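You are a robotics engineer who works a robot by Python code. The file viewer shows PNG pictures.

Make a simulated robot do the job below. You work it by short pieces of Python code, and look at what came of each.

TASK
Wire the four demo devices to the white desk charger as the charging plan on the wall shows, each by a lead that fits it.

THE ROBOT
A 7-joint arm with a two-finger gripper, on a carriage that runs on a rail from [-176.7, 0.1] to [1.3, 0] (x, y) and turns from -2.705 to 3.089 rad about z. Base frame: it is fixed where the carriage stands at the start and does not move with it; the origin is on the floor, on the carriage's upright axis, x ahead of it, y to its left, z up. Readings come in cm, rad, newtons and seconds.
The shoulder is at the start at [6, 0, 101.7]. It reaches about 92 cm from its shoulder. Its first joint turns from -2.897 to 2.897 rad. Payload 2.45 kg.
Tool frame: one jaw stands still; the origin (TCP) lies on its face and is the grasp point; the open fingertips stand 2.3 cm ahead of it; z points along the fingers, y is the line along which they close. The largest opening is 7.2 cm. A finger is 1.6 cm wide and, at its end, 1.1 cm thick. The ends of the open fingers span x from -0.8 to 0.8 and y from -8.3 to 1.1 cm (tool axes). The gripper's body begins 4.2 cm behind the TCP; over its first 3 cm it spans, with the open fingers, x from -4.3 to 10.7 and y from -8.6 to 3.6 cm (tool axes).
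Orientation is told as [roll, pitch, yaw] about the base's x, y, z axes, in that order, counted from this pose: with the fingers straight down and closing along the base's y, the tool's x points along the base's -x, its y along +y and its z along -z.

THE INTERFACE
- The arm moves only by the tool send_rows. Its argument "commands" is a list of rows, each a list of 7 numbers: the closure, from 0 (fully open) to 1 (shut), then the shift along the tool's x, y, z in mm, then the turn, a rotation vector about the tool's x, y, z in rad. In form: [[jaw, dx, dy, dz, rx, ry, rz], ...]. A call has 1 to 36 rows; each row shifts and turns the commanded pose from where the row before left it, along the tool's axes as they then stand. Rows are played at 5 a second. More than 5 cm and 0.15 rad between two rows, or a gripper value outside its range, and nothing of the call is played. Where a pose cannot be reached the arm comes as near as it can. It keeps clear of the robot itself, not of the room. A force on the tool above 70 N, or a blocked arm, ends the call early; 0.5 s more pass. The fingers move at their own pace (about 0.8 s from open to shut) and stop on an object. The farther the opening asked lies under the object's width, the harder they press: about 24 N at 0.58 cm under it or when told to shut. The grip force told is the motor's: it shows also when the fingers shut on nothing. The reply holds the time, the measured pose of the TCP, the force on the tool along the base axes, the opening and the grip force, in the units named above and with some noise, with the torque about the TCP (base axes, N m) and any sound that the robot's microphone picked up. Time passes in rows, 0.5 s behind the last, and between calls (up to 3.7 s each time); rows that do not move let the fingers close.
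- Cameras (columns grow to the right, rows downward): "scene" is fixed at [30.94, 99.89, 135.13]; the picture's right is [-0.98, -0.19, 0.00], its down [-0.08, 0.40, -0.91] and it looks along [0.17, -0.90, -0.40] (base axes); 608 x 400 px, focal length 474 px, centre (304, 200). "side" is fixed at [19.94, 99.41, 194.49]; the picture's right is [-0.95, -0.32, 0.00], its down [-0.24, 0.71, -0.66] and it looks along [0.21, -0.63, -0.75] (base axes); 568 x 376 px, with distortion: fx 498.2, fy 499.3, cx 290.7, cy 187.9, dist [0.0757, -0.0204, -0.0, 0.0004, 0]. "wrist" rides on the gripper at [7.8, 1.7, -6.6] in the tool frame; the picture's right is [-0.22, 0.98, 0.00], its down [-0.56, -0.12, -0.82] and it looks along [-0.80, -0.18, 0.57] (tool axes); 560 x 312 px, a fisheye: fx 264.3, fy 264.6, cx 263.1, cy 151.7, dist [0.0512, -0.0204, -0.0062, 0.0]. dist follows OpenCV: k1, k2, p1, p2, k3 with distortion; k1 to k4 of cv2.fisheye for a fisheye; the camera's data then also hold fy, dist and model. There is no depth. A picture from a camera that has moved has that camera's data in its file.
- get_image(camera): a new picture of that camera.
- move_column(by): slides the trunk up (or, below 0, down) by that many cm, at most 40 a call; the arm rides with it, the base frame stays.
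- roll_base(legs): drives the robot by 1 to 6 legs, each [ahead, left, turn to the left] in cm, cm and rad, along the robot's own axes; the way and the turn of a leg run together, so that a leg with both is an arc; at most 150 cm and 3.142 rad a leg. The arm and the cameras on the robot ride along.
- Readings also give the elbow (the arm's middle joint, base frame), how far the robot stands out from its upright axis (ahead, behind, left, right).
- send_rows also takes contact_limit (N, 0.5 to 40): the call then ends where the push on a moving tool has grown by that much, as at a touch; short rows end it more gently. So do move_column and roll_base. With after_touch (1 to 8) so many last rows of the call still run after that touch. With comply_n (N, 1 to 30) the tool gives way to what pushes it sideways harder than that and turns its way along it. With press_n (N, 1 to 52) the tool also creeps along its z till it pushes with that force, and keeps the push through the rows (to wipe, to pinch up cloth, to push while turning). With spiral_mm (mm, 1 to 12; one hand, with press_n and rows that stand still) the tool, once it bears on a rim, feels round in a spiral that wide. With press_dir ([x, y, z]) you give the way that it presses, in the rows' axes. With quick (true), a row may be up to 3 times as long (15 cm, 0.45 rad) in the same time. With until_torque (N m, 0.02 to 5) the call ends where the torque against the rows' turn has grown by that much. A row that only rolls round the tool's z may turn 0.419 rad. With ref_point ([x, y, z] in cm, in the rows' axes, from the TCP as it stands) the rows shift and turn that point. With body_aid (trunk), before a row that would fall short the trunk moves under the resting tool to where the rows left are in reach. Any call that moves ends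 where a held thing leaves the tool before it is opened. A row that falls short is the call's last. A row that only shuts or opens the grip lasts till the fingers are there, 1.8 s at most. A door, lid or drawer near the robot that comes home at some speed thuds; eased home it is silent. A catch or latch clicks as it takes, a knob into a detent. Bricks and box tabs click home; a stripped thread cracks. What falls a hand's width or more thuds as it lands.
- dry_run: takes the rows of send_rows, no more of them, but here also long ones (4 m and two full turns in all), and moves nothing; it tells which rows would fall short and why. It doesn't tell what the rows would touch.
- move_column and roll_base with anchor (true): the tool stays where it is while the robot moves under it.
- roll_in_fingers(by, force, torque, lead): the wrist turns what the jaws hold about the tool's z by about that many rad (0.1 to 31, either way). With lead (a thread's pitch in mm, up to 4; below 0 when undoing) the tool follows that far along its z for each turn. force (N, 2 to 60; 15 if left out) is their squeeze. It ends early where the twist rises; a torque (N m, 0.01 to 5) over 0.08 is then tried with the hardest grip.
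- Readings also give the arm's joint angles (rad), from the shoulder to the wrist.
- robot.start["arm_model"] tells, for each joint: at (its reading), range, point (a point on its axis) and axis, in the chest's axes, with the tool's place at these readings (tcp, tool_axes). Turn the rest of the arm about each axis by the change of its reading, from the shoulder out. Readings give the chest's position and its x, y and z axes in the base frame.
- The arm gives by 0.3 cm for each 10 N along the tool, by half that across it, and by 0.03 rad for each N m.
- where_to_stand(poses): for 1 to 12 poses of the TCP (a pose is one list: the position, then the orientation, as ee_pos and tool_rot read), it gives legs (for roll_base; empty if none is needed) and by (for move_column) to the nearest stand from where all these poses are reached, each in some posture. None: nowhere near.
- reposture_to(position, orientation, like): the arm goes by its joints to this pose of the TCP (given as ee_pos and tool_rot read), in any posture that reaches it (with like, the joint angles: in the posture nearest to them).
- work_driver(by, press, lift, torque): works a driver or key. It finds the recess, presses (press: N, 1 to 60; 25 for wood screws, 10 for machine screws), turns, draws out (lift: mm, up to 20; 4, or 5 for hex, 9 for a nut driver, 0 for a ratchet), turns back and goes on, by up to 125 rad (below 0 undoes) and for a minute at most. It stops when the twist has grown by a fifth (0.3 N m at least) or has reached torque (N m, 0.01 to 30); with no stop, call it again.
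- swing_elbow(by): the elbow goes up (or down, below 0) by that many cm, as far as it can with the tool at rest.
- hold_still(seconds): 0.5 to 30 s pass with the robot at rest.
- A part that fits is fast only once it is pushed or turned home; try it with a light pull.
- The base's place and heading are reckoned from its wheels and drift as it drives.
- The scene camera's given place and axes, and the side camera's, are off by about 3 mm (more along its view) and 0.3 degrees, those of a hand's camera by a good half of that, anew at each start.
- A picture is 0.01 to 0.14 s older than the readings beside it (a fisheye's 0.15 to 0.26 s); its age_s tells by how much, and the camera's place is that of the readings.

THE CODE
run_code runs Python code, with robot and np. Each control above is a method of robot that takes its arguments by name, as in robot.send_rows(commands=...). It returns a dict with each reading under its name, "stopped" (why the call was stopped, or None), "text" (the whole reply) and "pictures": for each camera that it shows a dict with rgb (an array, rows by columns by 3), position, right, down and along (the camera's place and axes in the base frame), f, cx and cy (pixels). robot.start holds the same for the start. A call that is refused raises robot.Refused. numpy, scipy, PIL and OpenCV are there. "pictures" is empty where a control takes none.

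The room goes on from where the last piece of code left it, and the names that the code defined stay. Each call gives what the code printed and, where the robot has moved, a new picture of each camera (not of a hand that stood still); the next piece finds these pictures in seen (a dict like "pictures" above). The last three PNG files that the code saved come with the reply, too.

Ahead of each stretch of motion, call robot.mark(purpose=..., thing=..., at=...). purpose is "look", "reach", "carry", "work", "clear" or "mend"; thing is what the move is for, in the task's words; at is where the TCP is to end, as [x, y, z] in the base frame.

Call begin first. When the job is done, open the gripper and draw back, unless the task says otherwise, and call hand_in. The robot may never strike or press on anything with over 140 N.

Request:
begin()

```text
The code runs in /workdir/runs/start0.
clock: 0.0
ee_pos: [38.87, -9.22, 113.79]
tool_rot: [-0.001, 0.001, 0.0]
ft_force: [0.4, -0.1, -0.1]
torque: [-0.02, -0.01, 0.0]
gripper_width: 7.18
grip_force: 0.2
joint angles: [0.449, -0.019, 0.169, 2.028, -0.372, 1.335, -0.656]
elbow: [9.07, -0.23, 142.56]
trunk travel left (down, up): [-50.0, 9.0]
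robot x, y, heading: [-0.02, -0.02, 0.005]
stands out: [45.1, 197.7, 23.9, 21.8]
chest position: [-0.01, -0.01, 101.67]
chest axes: [[1.0, 0.0, 0.0], [0.0, 1.0, 0.0], [0.0, 0.0, 1.0]]
at 0 s; pictures: scene, wrist, side
```

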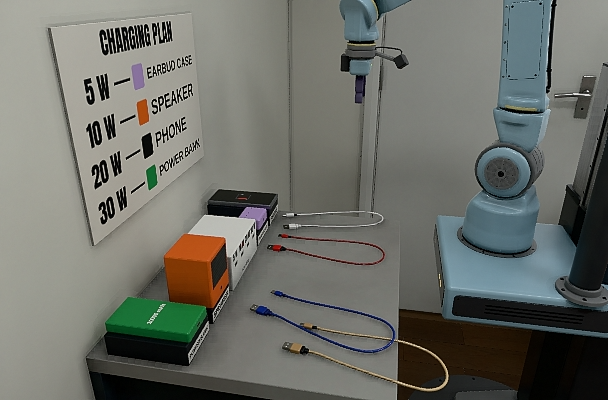

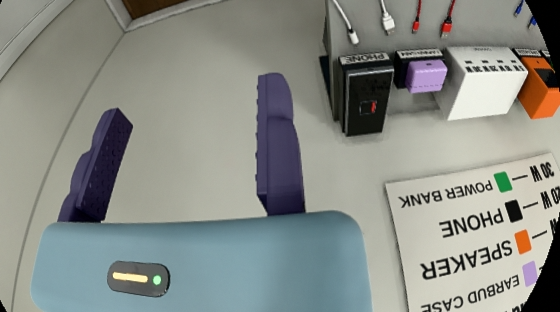

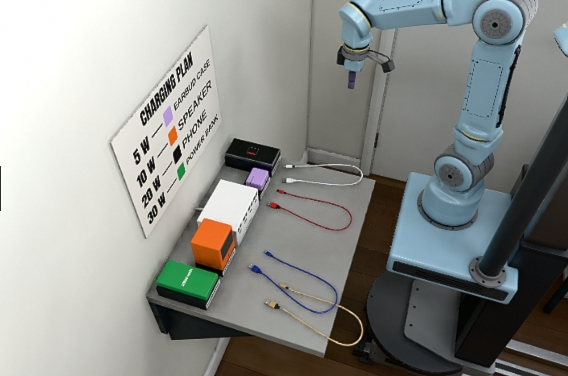

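```python
import numpy as np, cv2, json
from PIL import Image
s=robot.start
print(s.keys())
for k,v in s.items():
    if k not in('pictures','text'): print(k,v)
for k,p in s['pictures'].items():
    print(k,{a:b for a,b in p.items() if a!='rgb'},p['rgb'].shape)
def crop(p,box,z,name):
    im=Image.fromarray(p['rgb'] if isinstance(p,dict) else p).crop(box)
    im=im.resize((int(im.width*z),int(im.height*z)),Image.LANCZOS); im.save(name)
P=s['pictures']
crop(P['scene'],(80,170,460,400),3.5,'a.png')
crop(P['side'],(130,120,400,370),4,'b.png')
crop(P['wrist'],(310,0,560,160),5,'c.png')
```

```text
dict_keys(['stopped', 'text', 'clock', 'ee_pos', 'tool_rot', 'ft_force', 'torque', 'gripper_width', 'grip_force', 'joint angles', 'elbow', 'trunk travel left (down, up)', 'robot x, y, heading', 'stands out', 'chest position', 'chest axes', 'pictures', 'arm_model'])
stopped None
clock 0.0
ee_pos [38.87, -9.22, 113.79]
tool_rot [-0.001, 0.001, 0.0]
ft_force [0.4, -0.1, -0.1]
torque [-0.02, -0.01, 0.0]
gripper_width 7.18
grip_force 0.2
joint angles [0.449, -0.019, 0.169, 2.028, -0.372, 1.335, -0.656]
elbow [9.07, -0.23, 142.56]
trunk travel left (down, up) [-50.0, 9.0]
robot x, y, heading [-0.02, -0.02, 0.005]
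stands out [45.1, 197.7, 23.9, 21.8]
chest position [-0.01, -0.01, 101.67]
chest axes [[1.0, 0.0, 0.0], [0.0, 1.0, 0.0], [0.0, 0.0, 1.0]]
arm_model {'at': [0.44872, -0.0185, 0.16982, 2.02825, -0.3721, 1.33535, -0.65589], 'range': [[-2.86234, 2.86234], [-1.46608, 2.05949], [-2.56563, 2.56563], [0.03491, 2.56563], [-2.86234, 2.86234], [-2.86234, 2.86234], [-3.00197, 3.00197]], 'point': [[6.0, 0.0, -16.84], [6.0, 0.0, 0.0], [5.8, 0.1, 12.17], [9.0, -0.73, 40.65], [19.59, -3.76, 39.71], [38.76, -9.28, 30.34], [38.76, -9.28, 23.34]], 'axis': [[0.0, 0.0, -1.0], [0.4338, 0.901, 0.0], [-0.0167, 0.0081, 0.9998], [0.2753, 0.9613, -0.0031], [0.8698, -0.2505, -0.4251], [0.5282, 0.6862, -0.5001], [0.0, 0.0, -1.0]], 'slides': [False, False, False, False, False, False, False], 'tcp': [38.76, -9.28, 12.18], 'tool_axes': [[-1.0, 0.0001, 0.0], [0.0001, 1.0, 0.0], [0.0, 0.0, -1.0]]}
scene {'position': array([ 30.94,  99.89, 135.13]), 'right': array([-0.9822, -0.1881,  0.    ]), 'down': array([-0.0759,  0.3965, -0.9149]), 'along': array([ 0.1721, -0.8985, -0.4037]), 'f': 474.2, 'cx': 304.0, 'cy': 200.0, 'age_s': 0.018} (400, 608, 3)
wrist {'position': array([ 31.15,  -7.68, 120.48]), 'right': array([ 2.194e-01,  9.756e-01, -3.000e-04]), 'down': array([ 0.5595, -0.1254,  0.8193]), 'along': array([ 0.7993, -0.1799, -0.5733]), 'f': 264.3, 'cx': 263.1, 'cy': 151.7, 'fy': 264.6, 'dist': array([ 0.0512, -0.0204, -0.0062,  0.    ]), 'model': 'fisheye', 'age_s': 0.191} (312, 560, 3)
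side {'position': array([ 19.94,  99.41, 194.49]), 'right': array([-0.948 , -0.3184,  0.    ]), 'down': array([-0.2392,  0.7121, -0.66  ]), 'along': array([ 0.2102, -0.6257, -0.7512]), 'f': 498.2, 'cx': 290.7, 'cy': 187.9, 'fy': 499.3, 'dist': array([ 0.0757, -0.0204, -0.    ,  0.0004,  0.    ]), 'model': 'radial', 'age_s': 0.019} (376, 568, 3)
at 0 s; pictures: a.png, b.png, c.png
```

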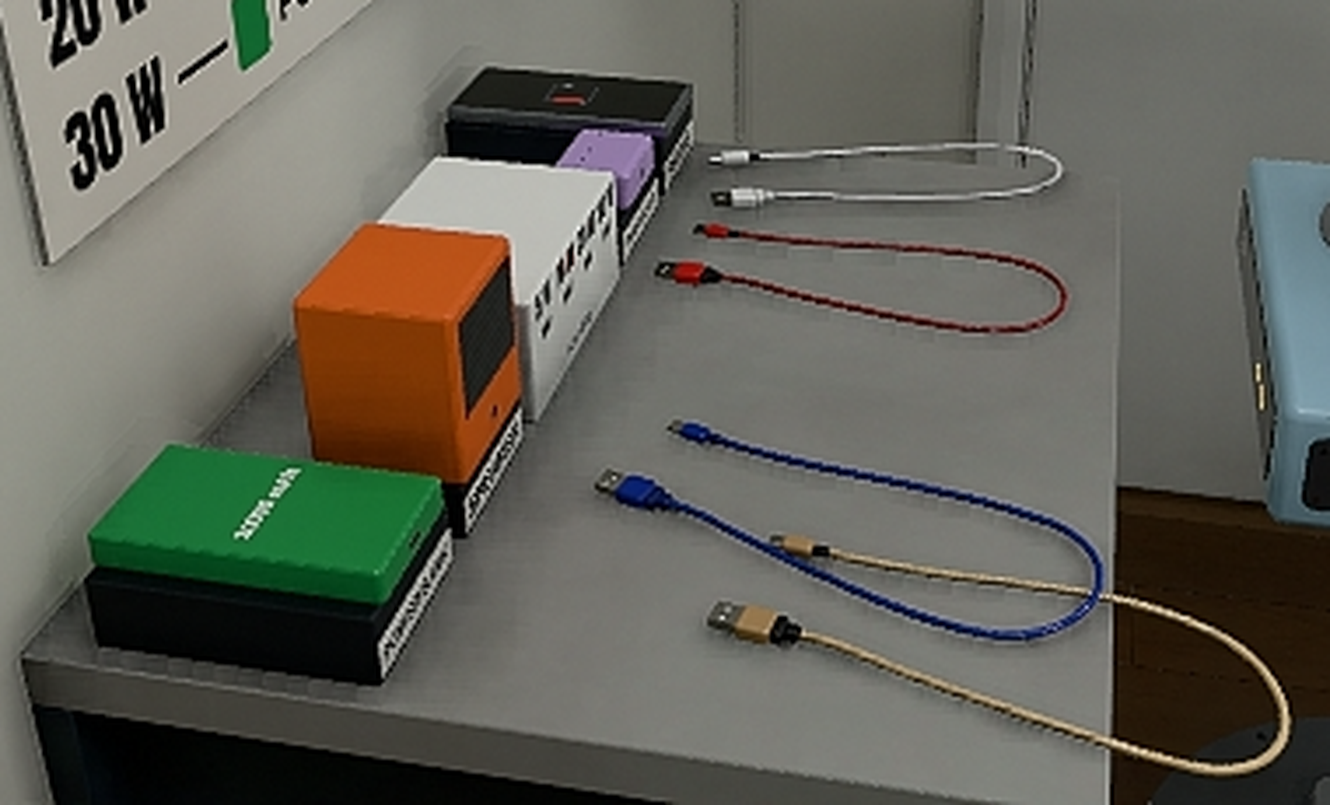

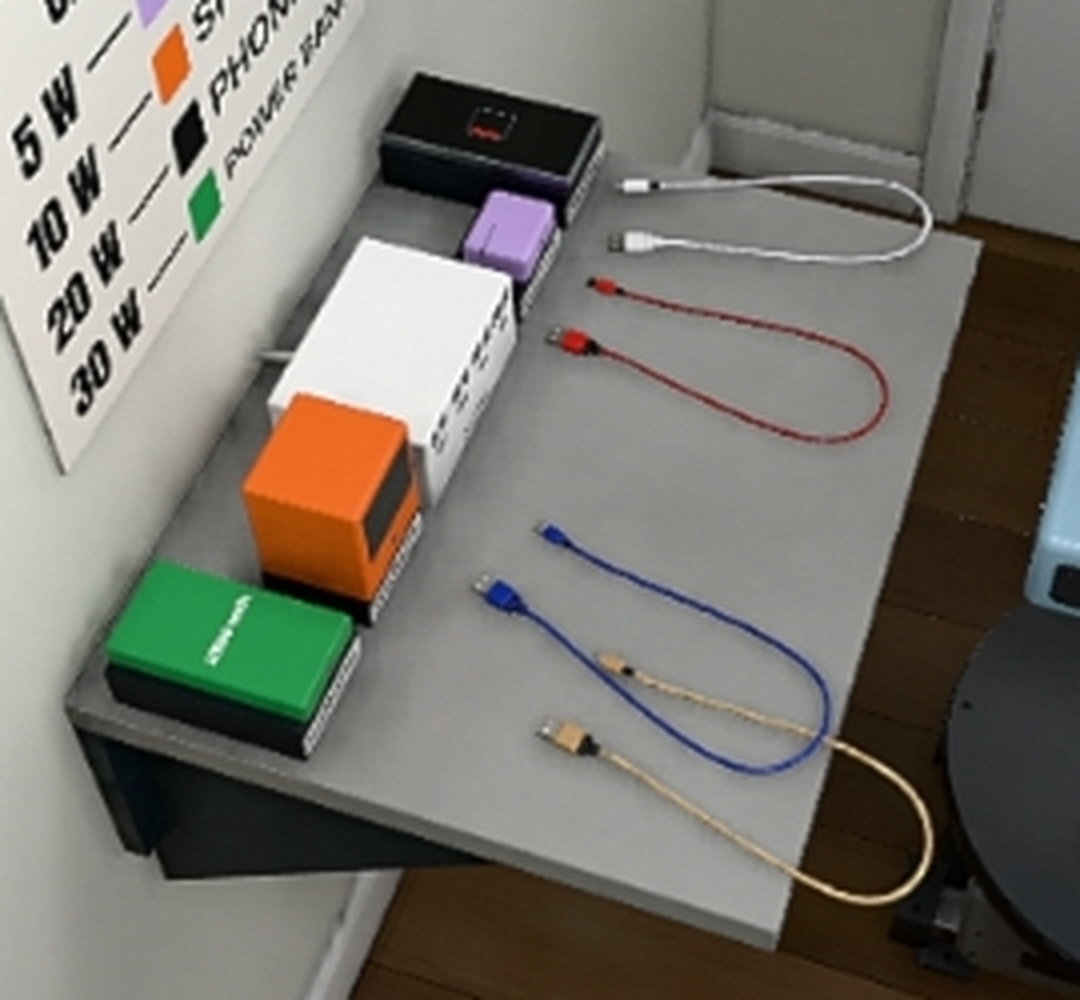

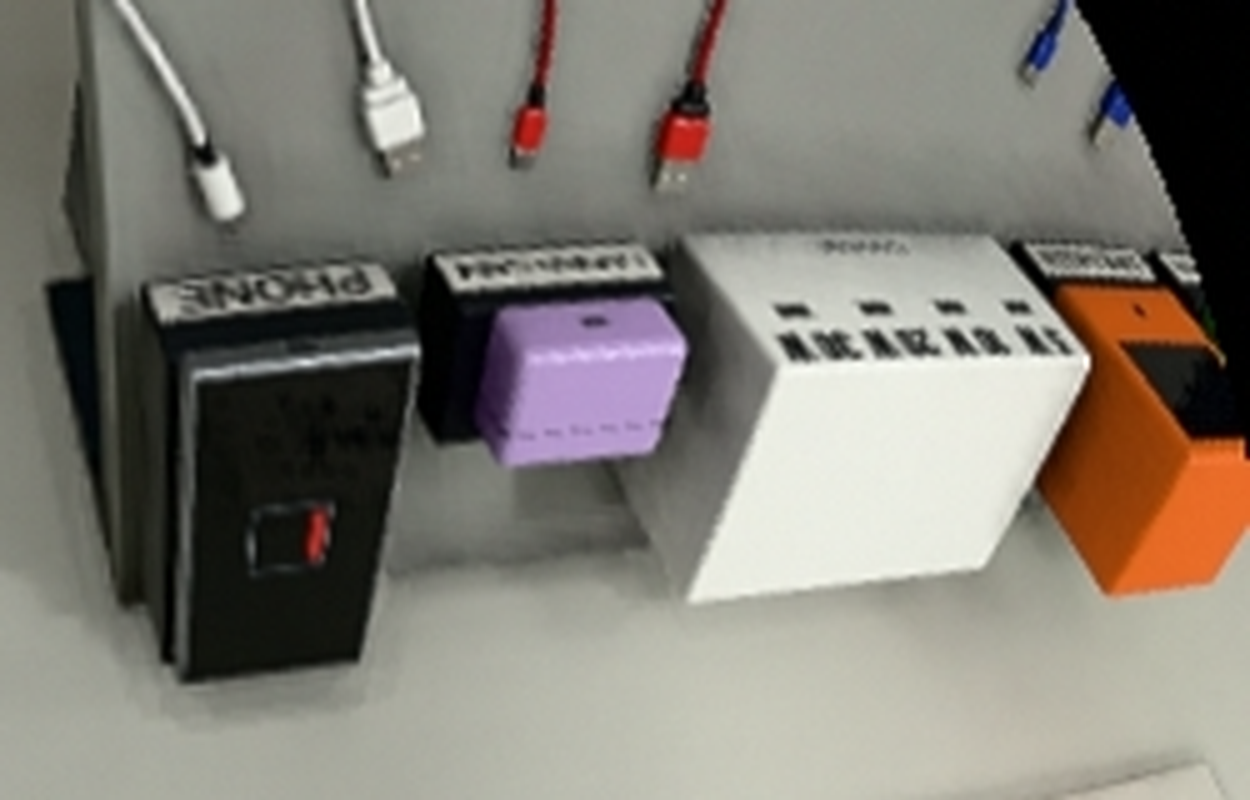

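```python
import time
from scipy.spatial.transform import Rotation as Rot
from scipy.optimize import least_squares
def ray(p,u,v):
    fx=p['f']; fy=p.get('fy',fx)
    K=np.array([[fx,0,p['cx']],[0,fy,p['cy']],[0,0,1.]])
    pt=np.array([[[u,v]]],float)
    m=p.get('model')
    if m=='fisheye':
        x=(u-p['cx'])/fx; y=(v-p['cy'])/fy; td=np.hypot(x,y); th=td; k=p['dist']
        for i in range(20):
            f=th*(1+k[0]*th**2+k[1]*th**4+k[2]*th**6+k[3]*th**8)-td
            th-=f/(1+3*k[0]*th**2+5*k[1]*th**4+7*k[2]*th**6+9*k[3]*th**8)
        c=np.array([x/td*np.sin(th),y/td*np.sin(th),np.cos(th)]) if td>1e-9 else np.array([0,0,1.])
    elif m=='radial':
        q=cv2.undistortPoints(pt,K,np.array(p['dist'],float))[0,0]; c=np.array([q[0],q[1],1])
    else: c=np.array([(u-p['cx'])/fx,(v-p['cy'])/fy,1])
    d=c[0]*np.array(p['right'])+c[1]*np.array(p['down'])+c[2]*np.array(p['along'])
    return np.array(p['position'],float),d/np.linalg.norm(d)
def proj(p,X):
    X=np.asarray(X,float); sh=X.shape
    D=X.reshape(-1,3)-p['position']
    x=D@p['right'];y=D@p['down'];z=D@p['along']
    fx=p['f']; fy=p.get('fy',fx); m=p.get('model')
    if m=='fisheye':
        r=np.hypot(x,y)+1e-12; th=np.arctan2(r,z);k=p['dist']
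        td=th*(1+k[0]*th**2+k[1]*th**4+k[2]*th**6+k[3]*th**8); a=x/r*td;b=y/r*td
    elif m=='radial':
        a=x/z;b=y/z;k=p['dist'];r2=a*a+b*b;g=1+k[0]*r2+k[1]*r2**2+k[4]*r2**3
        a,b=a*g+2*k[2]*a*b+k[3]*(r2+2*a*a), b*g+k[2]*(r2+2*b*b)+2*k[3]*a*b
    else: a=x/z;b=y/z
    return np.stack([fx*a+p['cx'],fy*b+p['cy']],-1).reshape(sh[:-1]+(2,))
def tri(obs):
    A=np.zeros((3,3));b=np.zeros(3)
    for p,u,v in obs:
        o,d=ray(p,u,v);M=np.eye(3)-np.outer(d,d);A+=M;b+=M@o
    X=np.linalg.solve(A,b)
    r=least_squares(lambda X:np.concatenate([proj(p,X)-[u,v] for p,u,v in obs]),X)
    return r.x.round(2), r.fun.round(1)
def onplane(p,u,v,ax,val):
    o,d=ray(p,u,v); return (o+d*(val-o[ax])/d[ax])
def avg(cam,n=8):
    L=[robot.get_image(camera=cam)['pictures'][cam] for i in range(n)]
    p=dict(L[-1]); p['rgb']=np.mean([l['rgb'].astype(float) for l in L],0).round().astype(np.uint8)
    p['std']=np.std([l['rgb'].astype(float) for l in L],0).mean()
    for k in('position','right','down','along'): p[k]=np.mean([l[k] for l in L],0)
    return p
t=time.time()
S0=avg('scene');D0=avg('side');W0=avg('wrist')
print(time.time()-t,S0['std'],D0['std'],W0['std'])
from PIL import ImageDraw
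def zoom(p,box,z,name,pts=None,grid=10,gam=1.0):
    a=p['rgb'] if isinstance(p,dict) else p
    if gam!=1: a=(255*(a/255.)**gam).astype(np.uint8)
    im=Image.fromarray(a).crop(box); im=im.resize((int(im.width*z),int(im.height*z)),Image.BICUBIC)
    d=ImageDraw.Draw(im)
    if grid:
        for u in range(-(-box[0]//grid)*grid,box[2],grid):
            x=(u-box[0]+.5)*z; d.line([x,0,x,8],fill=(255,255,0)); d.text((x+2,8),str(u),fill=(255,255,0))
        for v in range(-(-box[1]//grid)*grid,box[3],grid):
            y=(v-box[1]+.5)*z; d.line([0,y,8,y],fill=(255,255,0)); d.text((10,y-5),str(v),fill=(255,255,0))
    if pts is not None:
        for u,v in np.array(pts).reshape(-1,2):
            x=(u-box[0]+.5)*z;y=(v-box[1]+.5)*z; d.line([x-4,y,x+4,y],fill=(255,0,255)); d.line([x,y-4,x,y+4],fill=(255,0,255))
    if name: im.save(name)
    return im
zoom(S0,(180,180,320,290),10,'a.png')
zoom(S0,(170,270,330,380),9,'b.png')
zoom(D0,(190,130,310,250),10,'c.png')
```

```text
14.865714311599731 0.6834484712770511 0.6840696725316565 6.042997349493544
at 0 s; pictures: a.png, b.png, c.png
```

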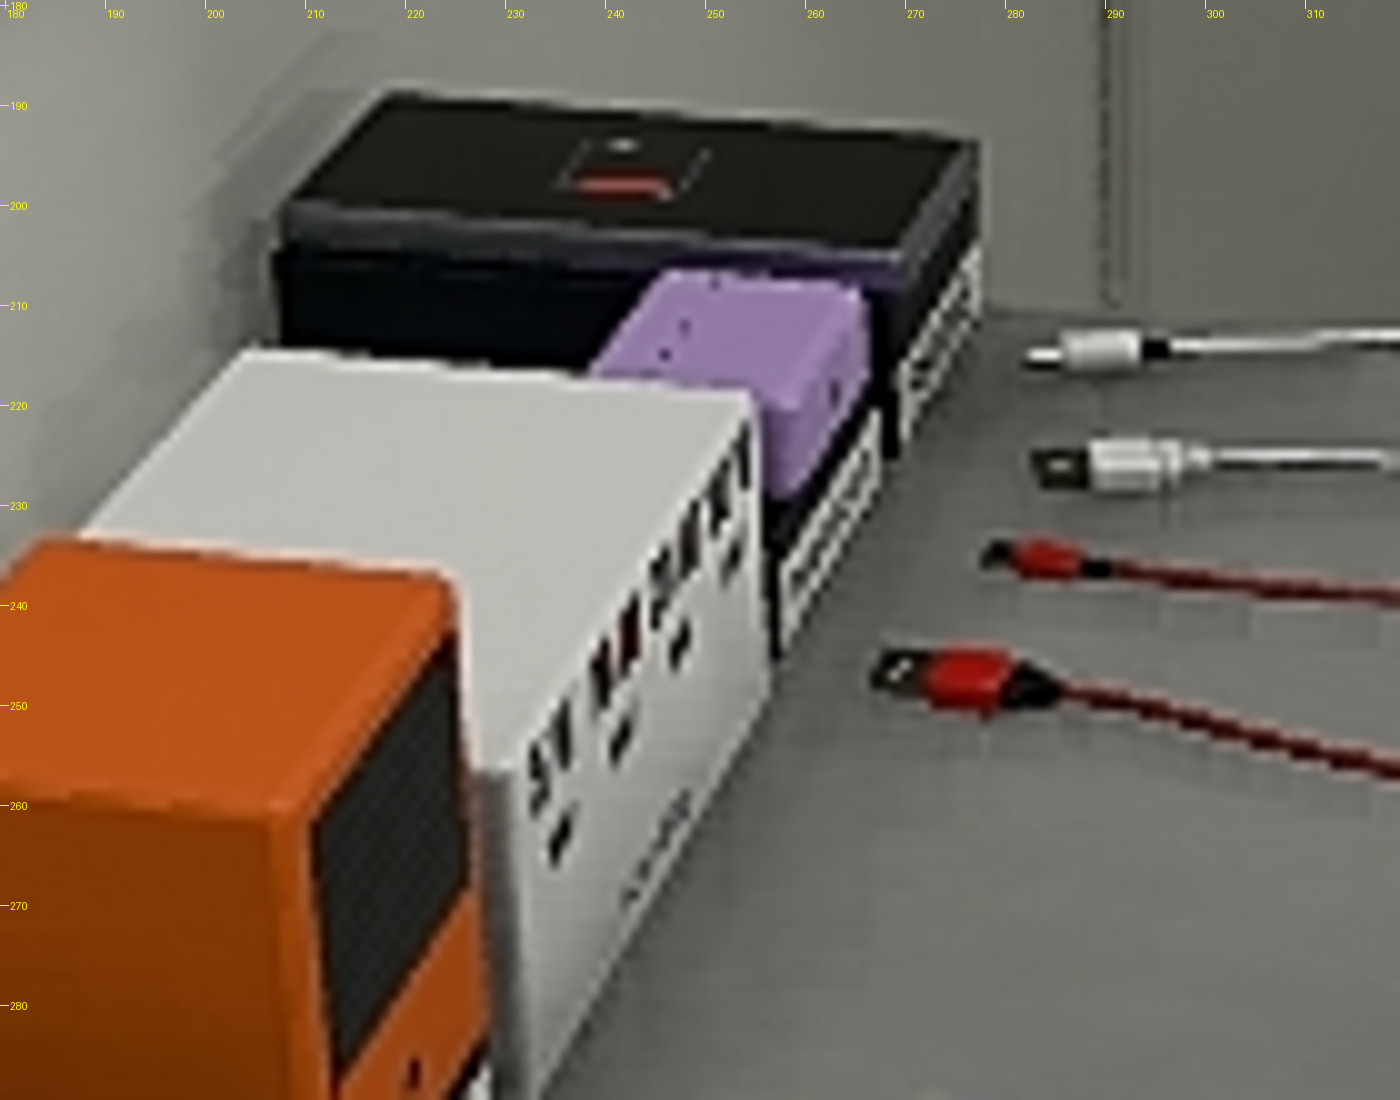

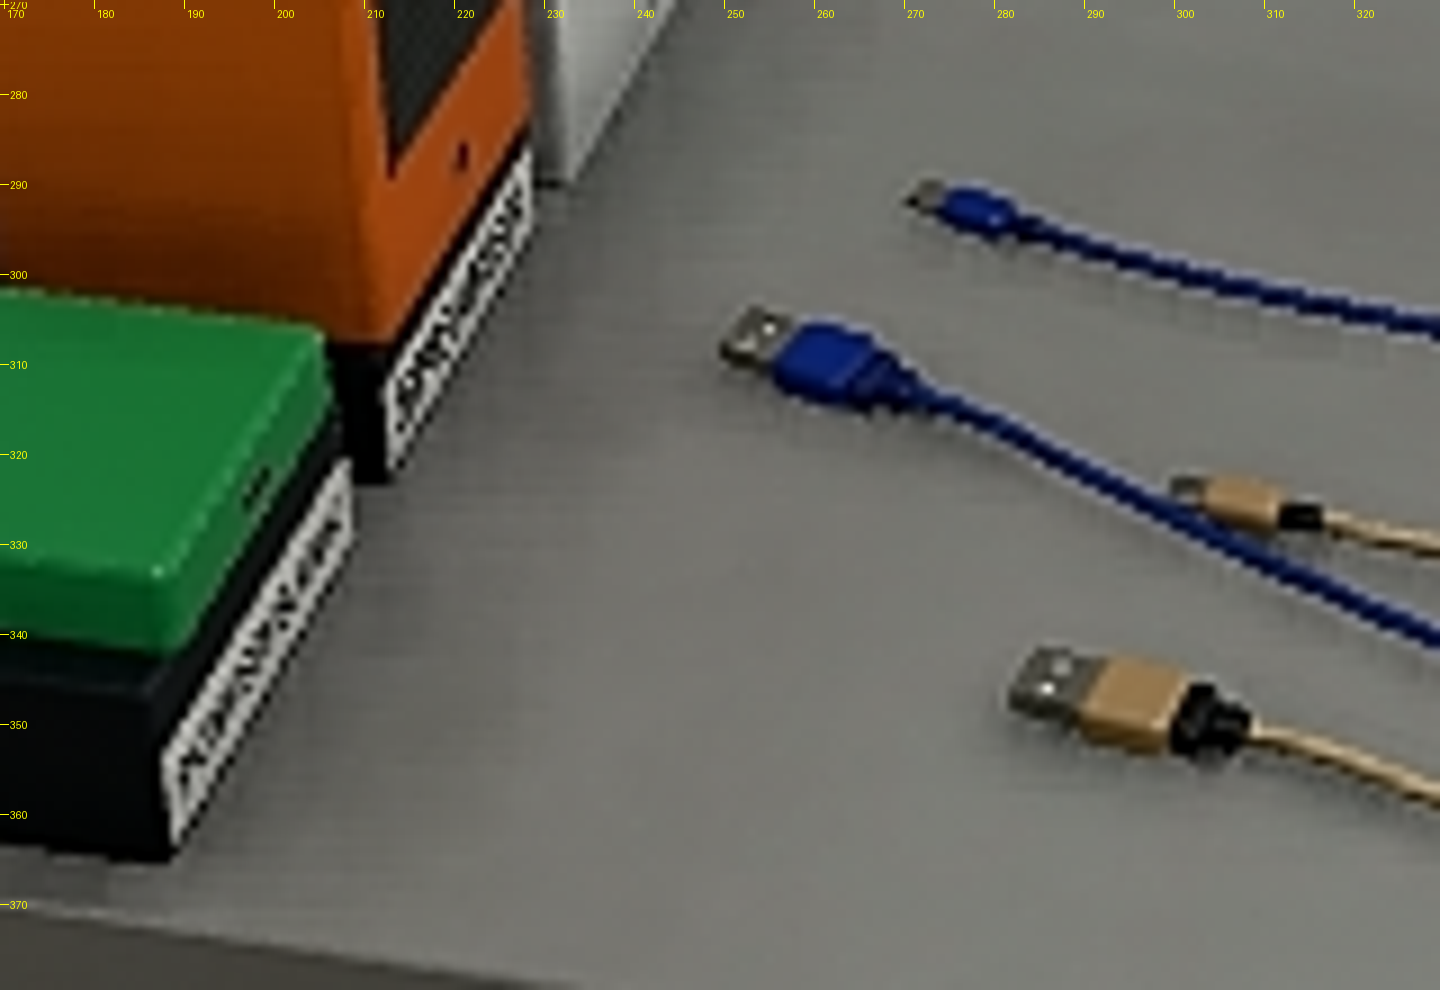

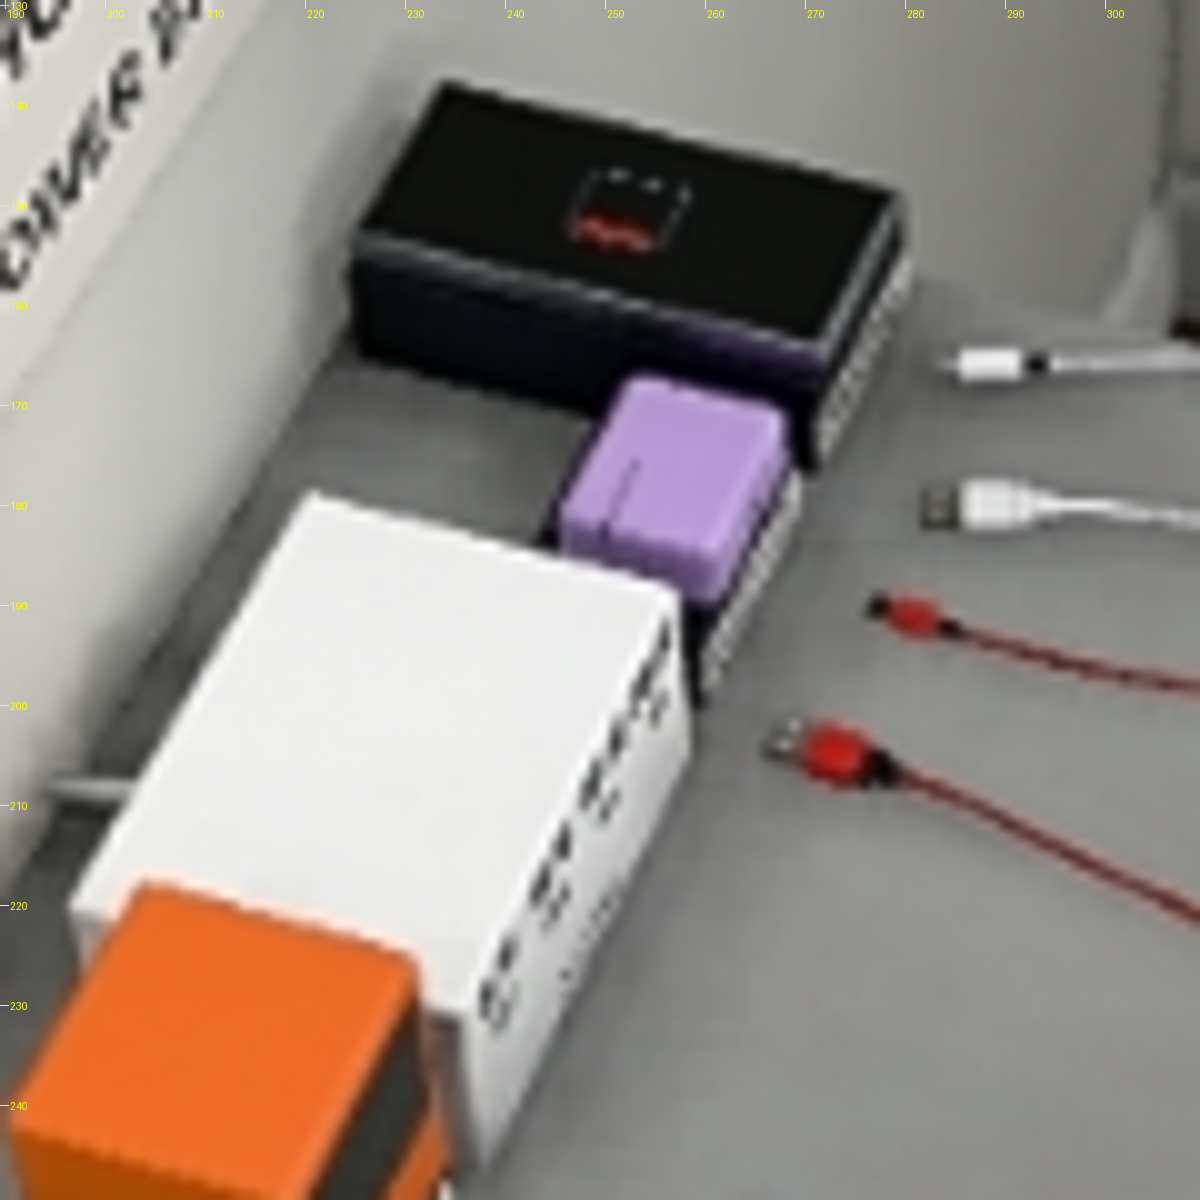

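```python
zoom(W0,(320,0,460,140),10,'a.png')
zoom(W0,(430,0,560,130),10,'b.png')
zoom(D0,(140,240,300,345),9,'c.png')
```

```text
at 0 s; pictures: a.png, b.png, c.png
```

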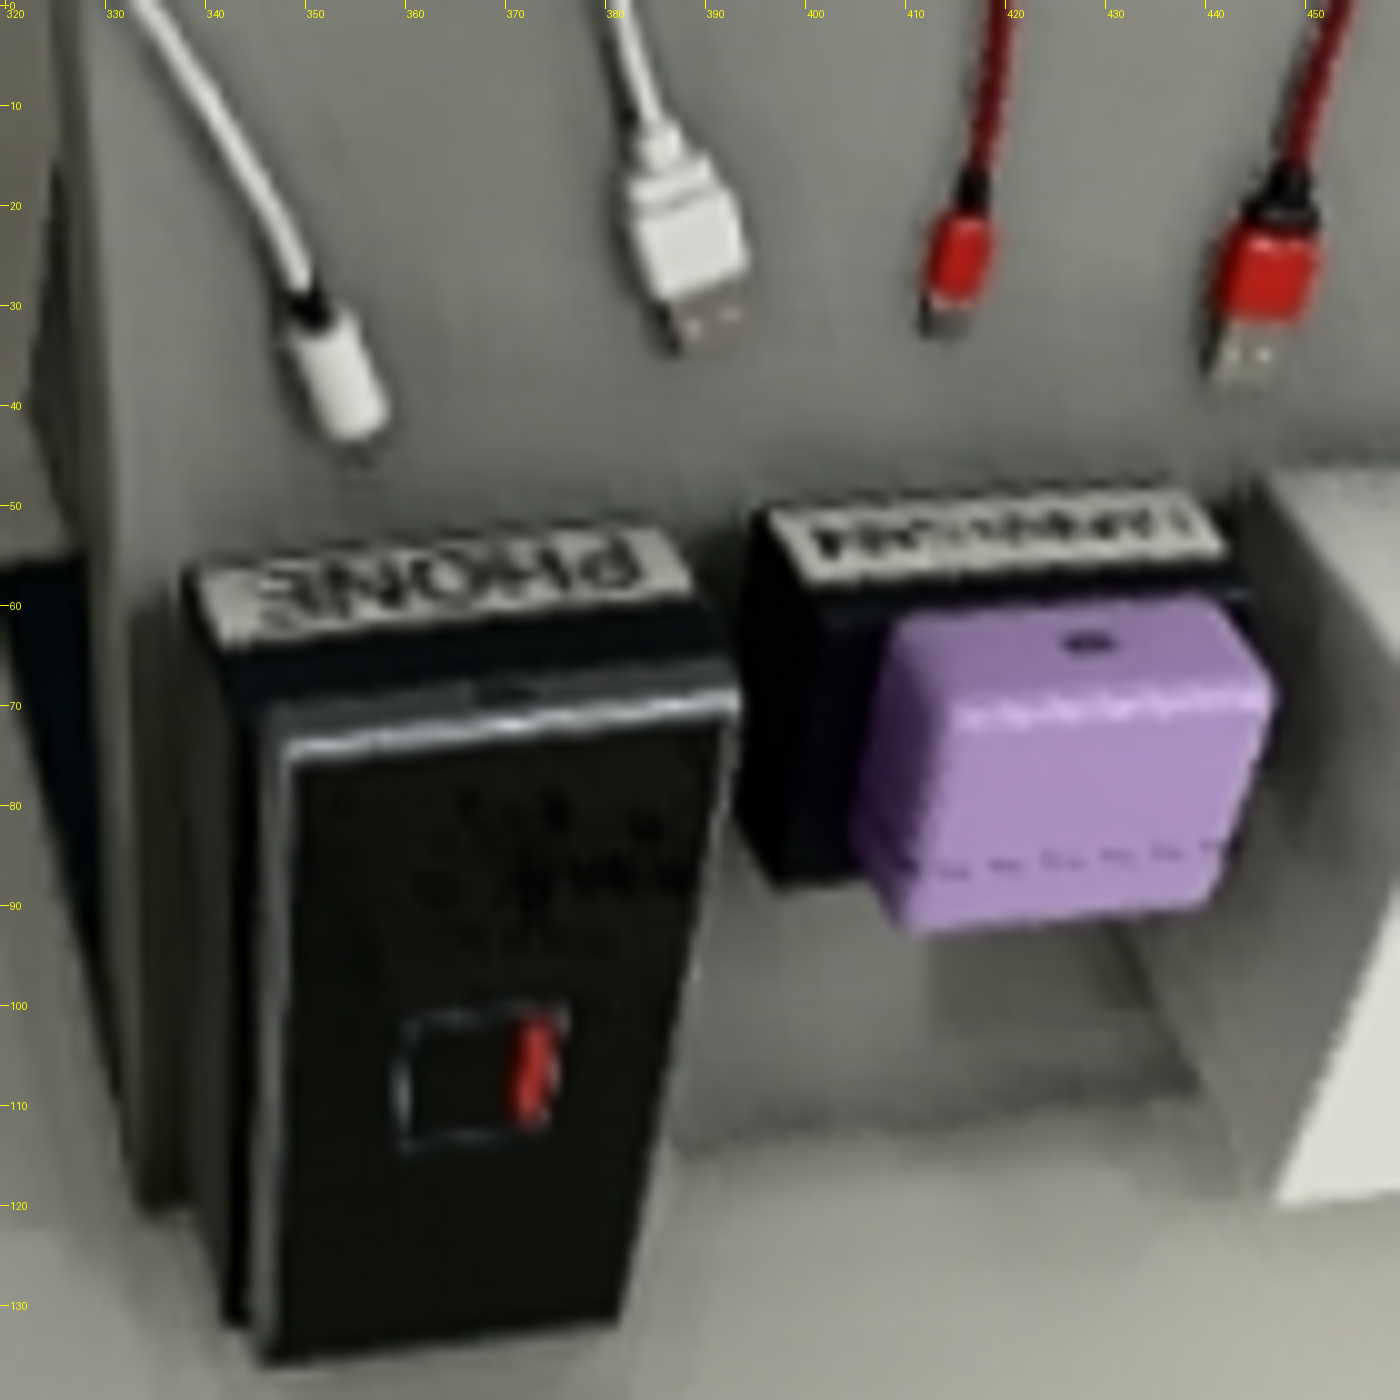

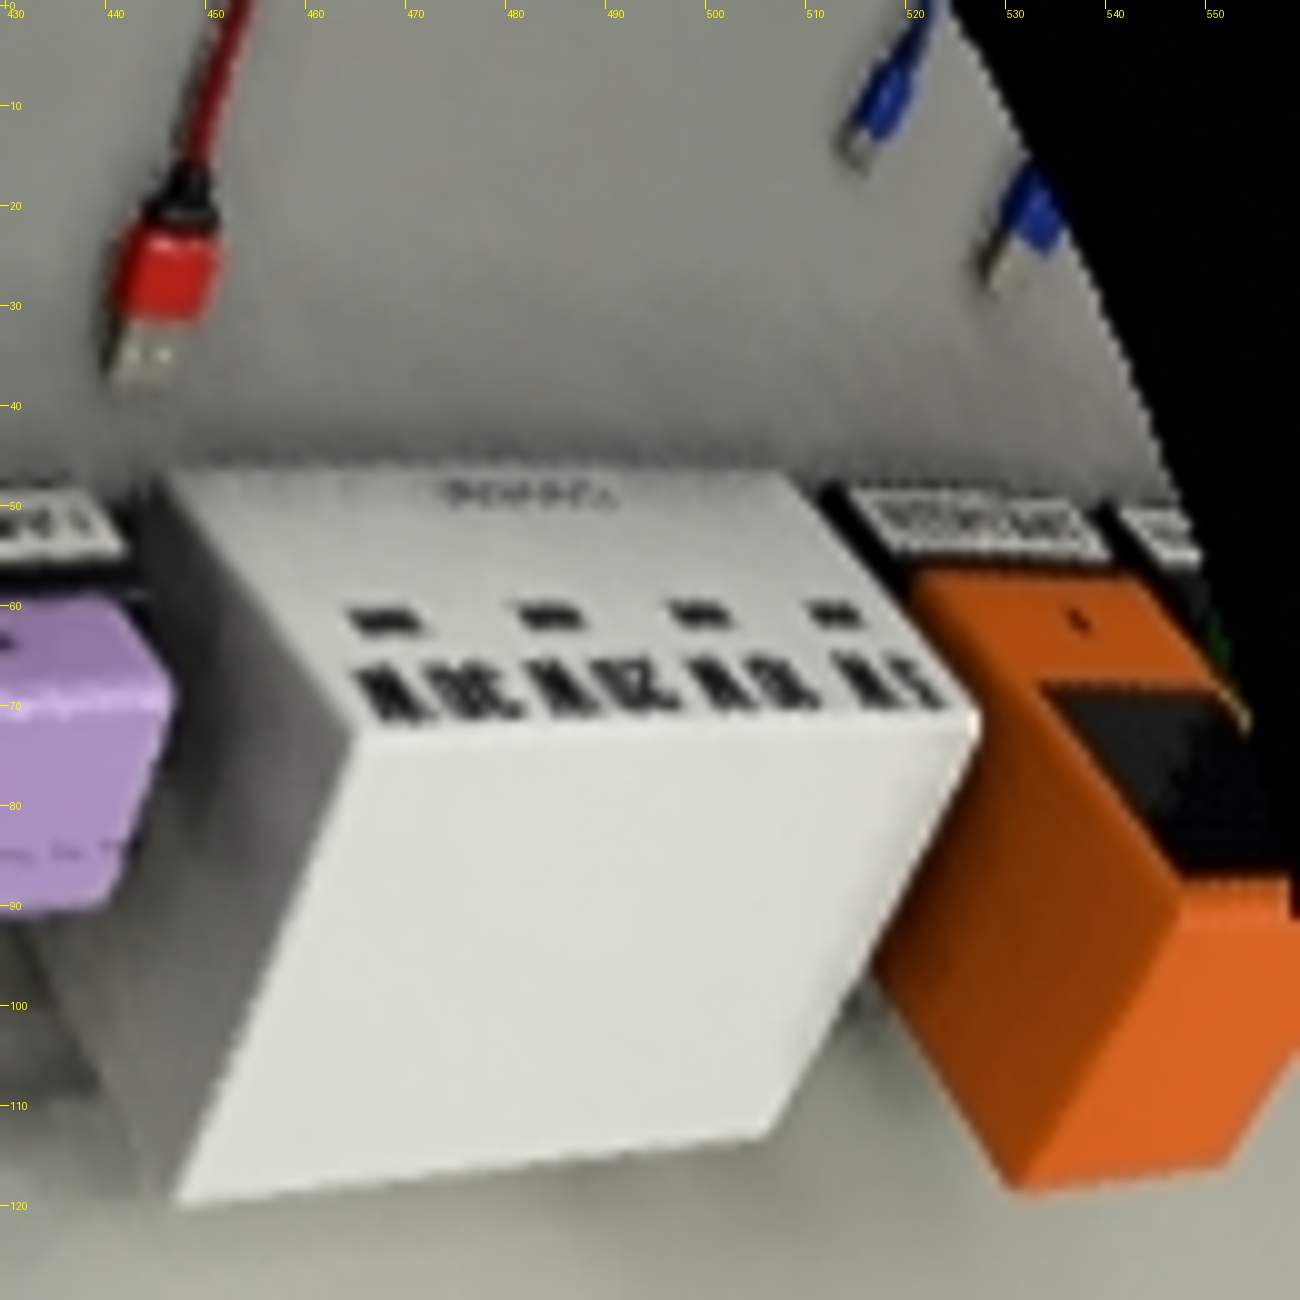

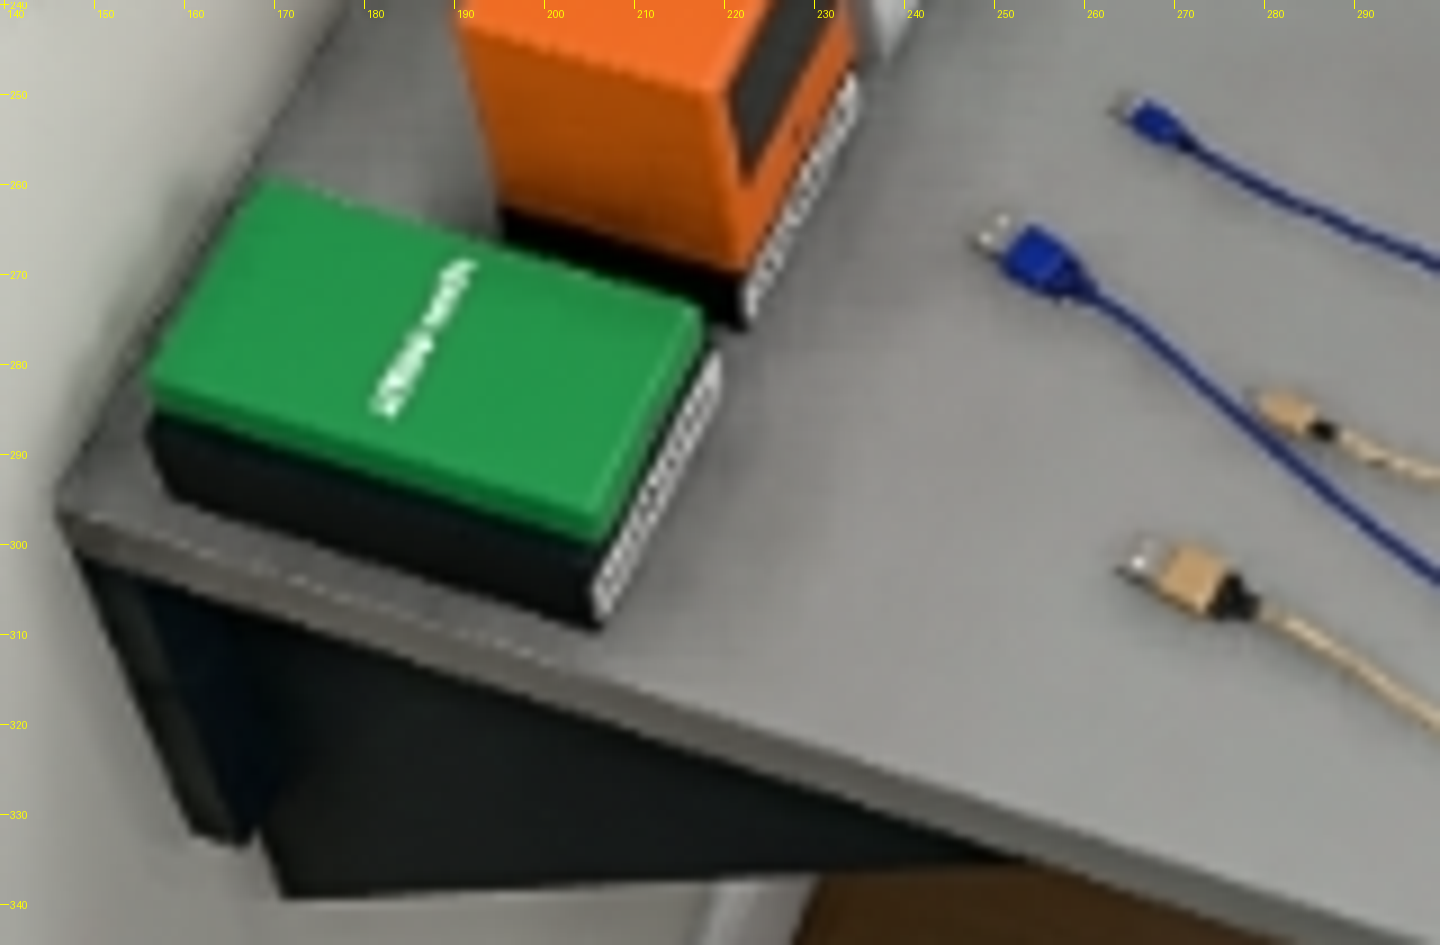

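```python
def Z(box0,z): return lambda x,y:(box0[0]+x/z-.5,box0[1]+y/z-.5)
sa=Z((180,180),10); sb=Z((170,270),9); dc=Z((190,130),10); dd=Z((140,240),9); wa=Z((320,0),10); wb=Z((430,0),10)
F={
'whS':[(S0,*sa(1102,348)),(D0,*dc(990,364)),(W0,*wa(338,378))],
'whA':[(S0,*sa(1125,463)),(D0,*dc(990,503)),(W0,*wa(690,245))],
'rdS':[(S0,*sa(1047,560)),(D0,*dc(914,618)),(W0,*wa(958,260))],
'rdA':[(S0,*sa(970,678)),(D0,*dc(835,755)),(W0,*wa(1268,277))],
'blS':[(S0,*sb(978,210)),(D0,*dd(1155,123)),(W0,*wb(884,100))],
'blA':[(S0,*sb(825,362)),(D0,*dd(1035,260)),(W0,*wb(1035,210))],
'goS':[(S0,*sb(1242,502)),(D0,*dd(1285,410))],
'goA':[(S0,*sb(1132,703)),(D0,*dd(1193,578))],
'p5':[(S0,*sa(560,840)),(D0,*dc(498,1022)),(W0,*wb(834,614))],
'p10':[(S0,*sa(621,742)),(D0,*dc(556,905)),(W0,*wb(700,615))],
'p20':[(S0,*sa(680,648)),(D0,*dc(607,803)),(W0,*wb(550,617))],
'p30':[(S0,*sa(732,563)),(D0,*dc(658,707)),(W0,*wb(386,621))],
'spk':[(S0,*sb(462,157)),(D0,*dd(798,133)),(W0,*wb(1078,621))],
'ear':[(S0,*sa(835,392)),(W0,*wa(1088,643))],
'ch_tfr':[(S0,*sa(752,392)),(D0,*dc(678,590)),(W0,*wb(357,735))],
'ch_tfl':[(S0,*sa(510,772)),(D0,*dc(465,1012)),(W0,*wb(980,722))],
'ch_tbr':[(S0,*sa(248,345)),(D0,*dc(310,490)),(W0,*wb(175,1207))],
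'ch_bfr':[(S0,*sa(770,690)),(D0,*dc(692,755)),(W0,*wb(160,475))],
'ch_bfl':[(S0,*sb(570,185)),(D0,*dc(484,1165)),(W0,*wb(785,470))],
'pb_bfl':[(S0,*sb(172,862)),(D0,*dd(598,630))],
'pb_tfl':[(S0,*sb(165,575)),(D0,*dd(592,515))],
'pb_tfr':[(S0,*sb(322,330)),(D0,*dd(702,310))],
'spk_bfl':[(S0,*sb(390,485)),(D0,*dd(745,330))],
'ph_tfr':[(S0,*sa(978,143)),(D0,*dc(902,192)),(W0,*wa(285,752))],
'ph_tfl':[(S0,*sa(903,255)),(D0,*dc(825,348)),(W0,*wa(738,698))],
}
X0={}
for k,o in F.items():
    X0[k],r=tri(o); print(k,X0[k],r, tri(o[:2])[0])
```

```text
whS [53.2   1.03 86.39] [ 0.5  1.3  1.5 -0.2  0.2  1.3] [53.18  2.04 87.23]
whA [51.46  6.46 86.33] [0.6 1.  1.2 0.1 0.  1.2] [51.55  6.98 86.83]
rdS [52.17 11.07 86.11] [ 0.8  1.3  1.4 -0.2  0.1  1.5] [52.19 11.91 86.89]
rdA [52.53 16.71 86.3 ] [ 0.6  1.3  1.4 -0.2  0.   1.5] [52.52 17.5  87.05]
blS [48.41 32.13 86.16] [ 0.8  1.3  1.4 -0.5 -0.2  2. ] [48.4  32.88 86.96]
blA [50.07 37.49 86.26] [ 0.6  1.3  1.3 -0.8 -0.1  1.8] [49.94 38.31 87.15]
goS [41.82 40.4  86.85] [-0.3 -0.1  0.5  0.2] [41.82 40.4  86.85]
goA [42.57 46.   87.05] [ 0.  0. -0. -0.] [42.57 46.   87.05]
p5 [56.57 30.73 90.31] [ 0.3  1.7  1.6 -0.8  0.1  1.8] [56.33 31.74 91.31]
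p10 [56.56 27.06 90.33] [ 0.6  1.1  1.2  0.1 -0.2  1.7] [56.59 27.42 90.78]
p20 [56.53 23.44 90.32] [ 0.6  1.1  1.3  0.2 -0.1  1.7] [56.58 23.82 90.79]
p30 [56.52 19.86 90.28] [ 0.7  1.2  1.1  0.1 -0.1  1.6] [56.57 20.27 90.76]
spk [56.57 38.21 90.41] [ 0.5  1.4  1.3 -0.5 -0.1  2. ] [56.43 38.85 91.14]
ear [56.38 12.13 90.36] [ 1.3  1.1 -0.   1.2] [56.38 12.13 90.36]
ch_tfr [56.58 17.73 92.91] [ 0.9  1.7  1.2 -0.2  0.   1.8] [56.53 18.51 93.68]
ch_tfl [56.65 32.67 92.95] [ 0.5  1.1  0.9 -0.2 -0.1  1.5] [56.58 33.14 93.47]
ch_tbr [67.4  17.76 93.09] [0.2 1.3 1.1 0.  0.  1.5] [67.29 18.26 93.64]
ch_bfr [56.57 17.68 86.07] [ 0.6  1.5  1.1 -0.7  0.1  1.3] [56.37 18.77 87.06]
ch_bfl [56.6  32.72 86.14] [ 0.7  1.   1.2  0.2 -0.3  2. ] [56.66 33.   86.55]
pb_bfl [56.68 52.19 86.9 ] [-0.4 -0.   0.7  0.1] [56.68 52.19 86.9 ]
pb_tfl [56.47 51.63 92.08] [-0.3 -0.   0.5  0.1] [56.47 51.63 92.08]
pb_tfr [56.43 45.25 91.99] [-0. -0.  0.  0.] [56.43 45.25 91.99]
spk_bfl [56.72 42.68 86.77] [-0.5 -0.1  0.7  0.1] [56.72 42.68 86.77]
ph_tfr [56.65 -0.81 90.69] [0.2 1.1 1.3 0.  0.1 1. ] [56.63 -0.13 91.27]
ph_tfl [56.57  6.12 90.8 ] [0.7 1.4 1.3 0.2 0.  1.5] [56.61  6.74 91.43]
at 0 s; pictures: none, as the robot has not moved
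```

```python
print('spk top',tri([(S0,*sa(450,578)),(D0,*dc(415,958)),(W0,*wb(1185,905))]), tri([(S0,*sa(278,808)),(D0,*dd(718,97))]))
for uv in [(399,221),(398,395),(88,357)]: print(onplane(S0,*uv,2,86.4))
R0=np.diag([-1.,1,-1])
def Rof(rpy): return Rot.from_euler('xyz',rpy).as_matrix()@R0
def rpyof(R): return Rot.from_matrix(R@R0).as_euler('xyz')
def RT(tilt,yaw=0,roll=0): return Rof([np.radians(roll),-np.radians(tilt),np.radians(yaw)])
class St: pass
st=St(); st.p=np.array(s['ee_pos'],float); st.R=Rof(s['tool_rot']); st.jaw=0.0; st.last=s
LOG=[]
from scipy.interpolate import PchipInterpolator, CubicSpline
def plan(wps,speed=12.,wspeed=0.5,p0=None,Rs=None,j0=None,ease=True):
    """wps: list of (pos,R or None,jaw or None); smooth path through them; speed cm/s"""
    p0=st.p if p0 is None else p0; Rs=st.R if Rs is None else Rs; j0=st.jaw if j0 is None else j0
    P=[p0];V=[np.zeros(3)];J=[j0];Rl=Rs
    for w in wps:
        P.append(np.array(w[0],float)); R=w[1] if len(w)>1 and w[1] is not None else Rl; Rl=R
        V.append(Rot.from_matrix(R@Rs.T).as_rotvec()); J.append(w[2] if len(w)>2 and w[2] is not None else J[-1])
    P=np.array(P);V=np.array(V)
    d=np.maximum(np.maximum(np.linalg.norm(np.diff(P,axis=0),axis=1)/speed,np.linalg.norm(np.diff(V,axis=0),axis=1)/wspeed),0.02)
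    T=np.r_[0,np.cumsum(d)]
    f=PchipInterpolator(T,np.c_[P,V,J],axis=0)
    n=max(1,int(np.ceil(T[-1]*5*(1.3 if ease else 1))))
    u=np.arange(1,n+1)/n
    if ease and n>2: u=0.35*u+0.65*(u*u*(3-2*u))
    rows=[];p=p0.copy();R=Rs.copy();poses=[]
    for q in f(u*T[-1]):
        Rn=Rot.from_rotvec(q[3:6]).as_matrix()@Rs
        rows.append([float(np.clip(q[6],0,1))]+list(map(float,R.T@(q[:3]-p)*10))+list(map(float,Rot.from_matrix(R.T@Rn).as_rotvec())))
        p=q[:3].copy();R=Rn;poses.append((p,R,rows[-1][0]))
    return rows,poses
def show(r):
    print('t',r['clock'],'pos',r['ee_pos'],'rot',np.round(np.degrees(r['tool_rot']),2),'F',r['ft_force'],'T',r['torque'],'w',r['gripper_width'],'g',r['grip_force'],'stop',r['stopped'], r.get('sound',''))
def send(rows,poses=None,**kw):
    r=robot.send_rows(commands=rows,**kw); st.last=r; LOG.append(r)
    if r['stopped'] or poses is None or kw.get('press_n') or kw.get('comply_n'):
        st.p=np.array(r['ee_pos'],float); st.R=Rof(r['tool_rot']); st.jaw=rows[-1][0]
    else: st.p,st.R,st.jaw=poses[-1]
    show(r); return r
def go(wps,speed=12.,wspeed=0.5,ease=True,**kw):
    rows,poses=plan(wps,speed,wspeed,ease=ease)
    assert len(rows)<=36,len(rows)
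    return send(rows,poses,**kw)
rows,poses=plan([((45,0,97),RT(12)),((46,14,94),),((46,30,93),),((49,38.3,92),),((49,38.3,88.6),),((55,50,92),),((55,3,92),)],speed=30)
print(len(rows)); print(robot.dry_run(commands=rows)['text'])
```

```text
spk top (array([56.63, 34.65, 97.67]), array([ 0.9,  1.9,  1.3, -0.2, -0.2,  2.5])) (array([56.44, 42.83, 98.49]), array([ 0.3,  0. , -0.5, -0.1]))
[27.86485326 -0.88197302 86.4       ]
[27.57782537 51.60896315 86.4       ]
[71.92943721 52.88847795 86.4       ]
27
every row is in reach
at 0 s; pictures: scene, wrist, side
```

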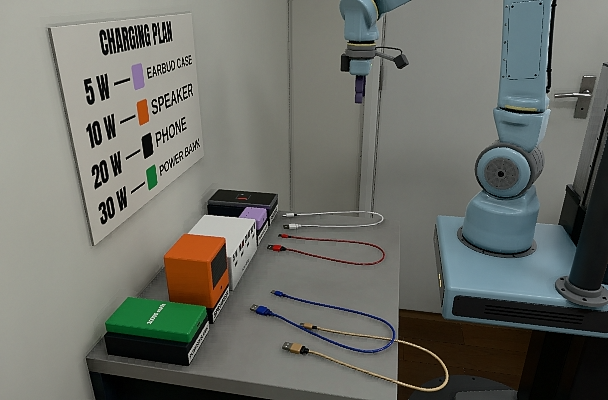

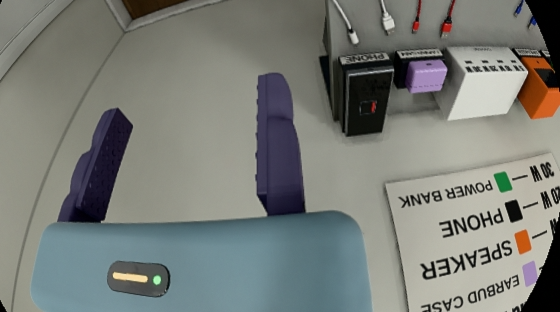

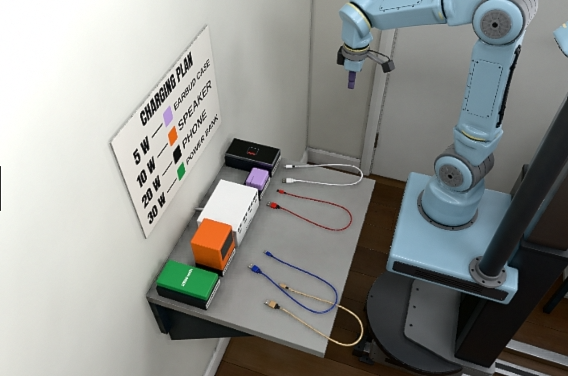

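```python
p0=np.array(s['ee_pos']);Rs=Rof(s['tool_rot'])
pts=[p0+Rs@np.array(a) for a in [(0,0,0),(0.8,0,2.3),(-0.8,0,2.3),(-4.3,0,-4.2),(-4.3,0,-7.2),(10.7,1.7,-4.2),(10.7,1.7,-7.2),(7.8,1.7,-6.6)]]
zoom(S0,(325,0,425,110),11,'a.png',proj(S0,pts))
zoom(D0,(325,0,425,100),11,'b.png',proj(D0,pts))
pts=[p0+Rs@np.array((x,y,z)) for x in(-.8,.8) for y in (0,1.1,-7.2,-8.3) for z in (2.3,0)]
zoom(W0,(40,50,330,230),5,'c.png',proj(W0,pts),gam=.6)
```

```text
at 0 s; pictures: a.png, b.png, c.png
```

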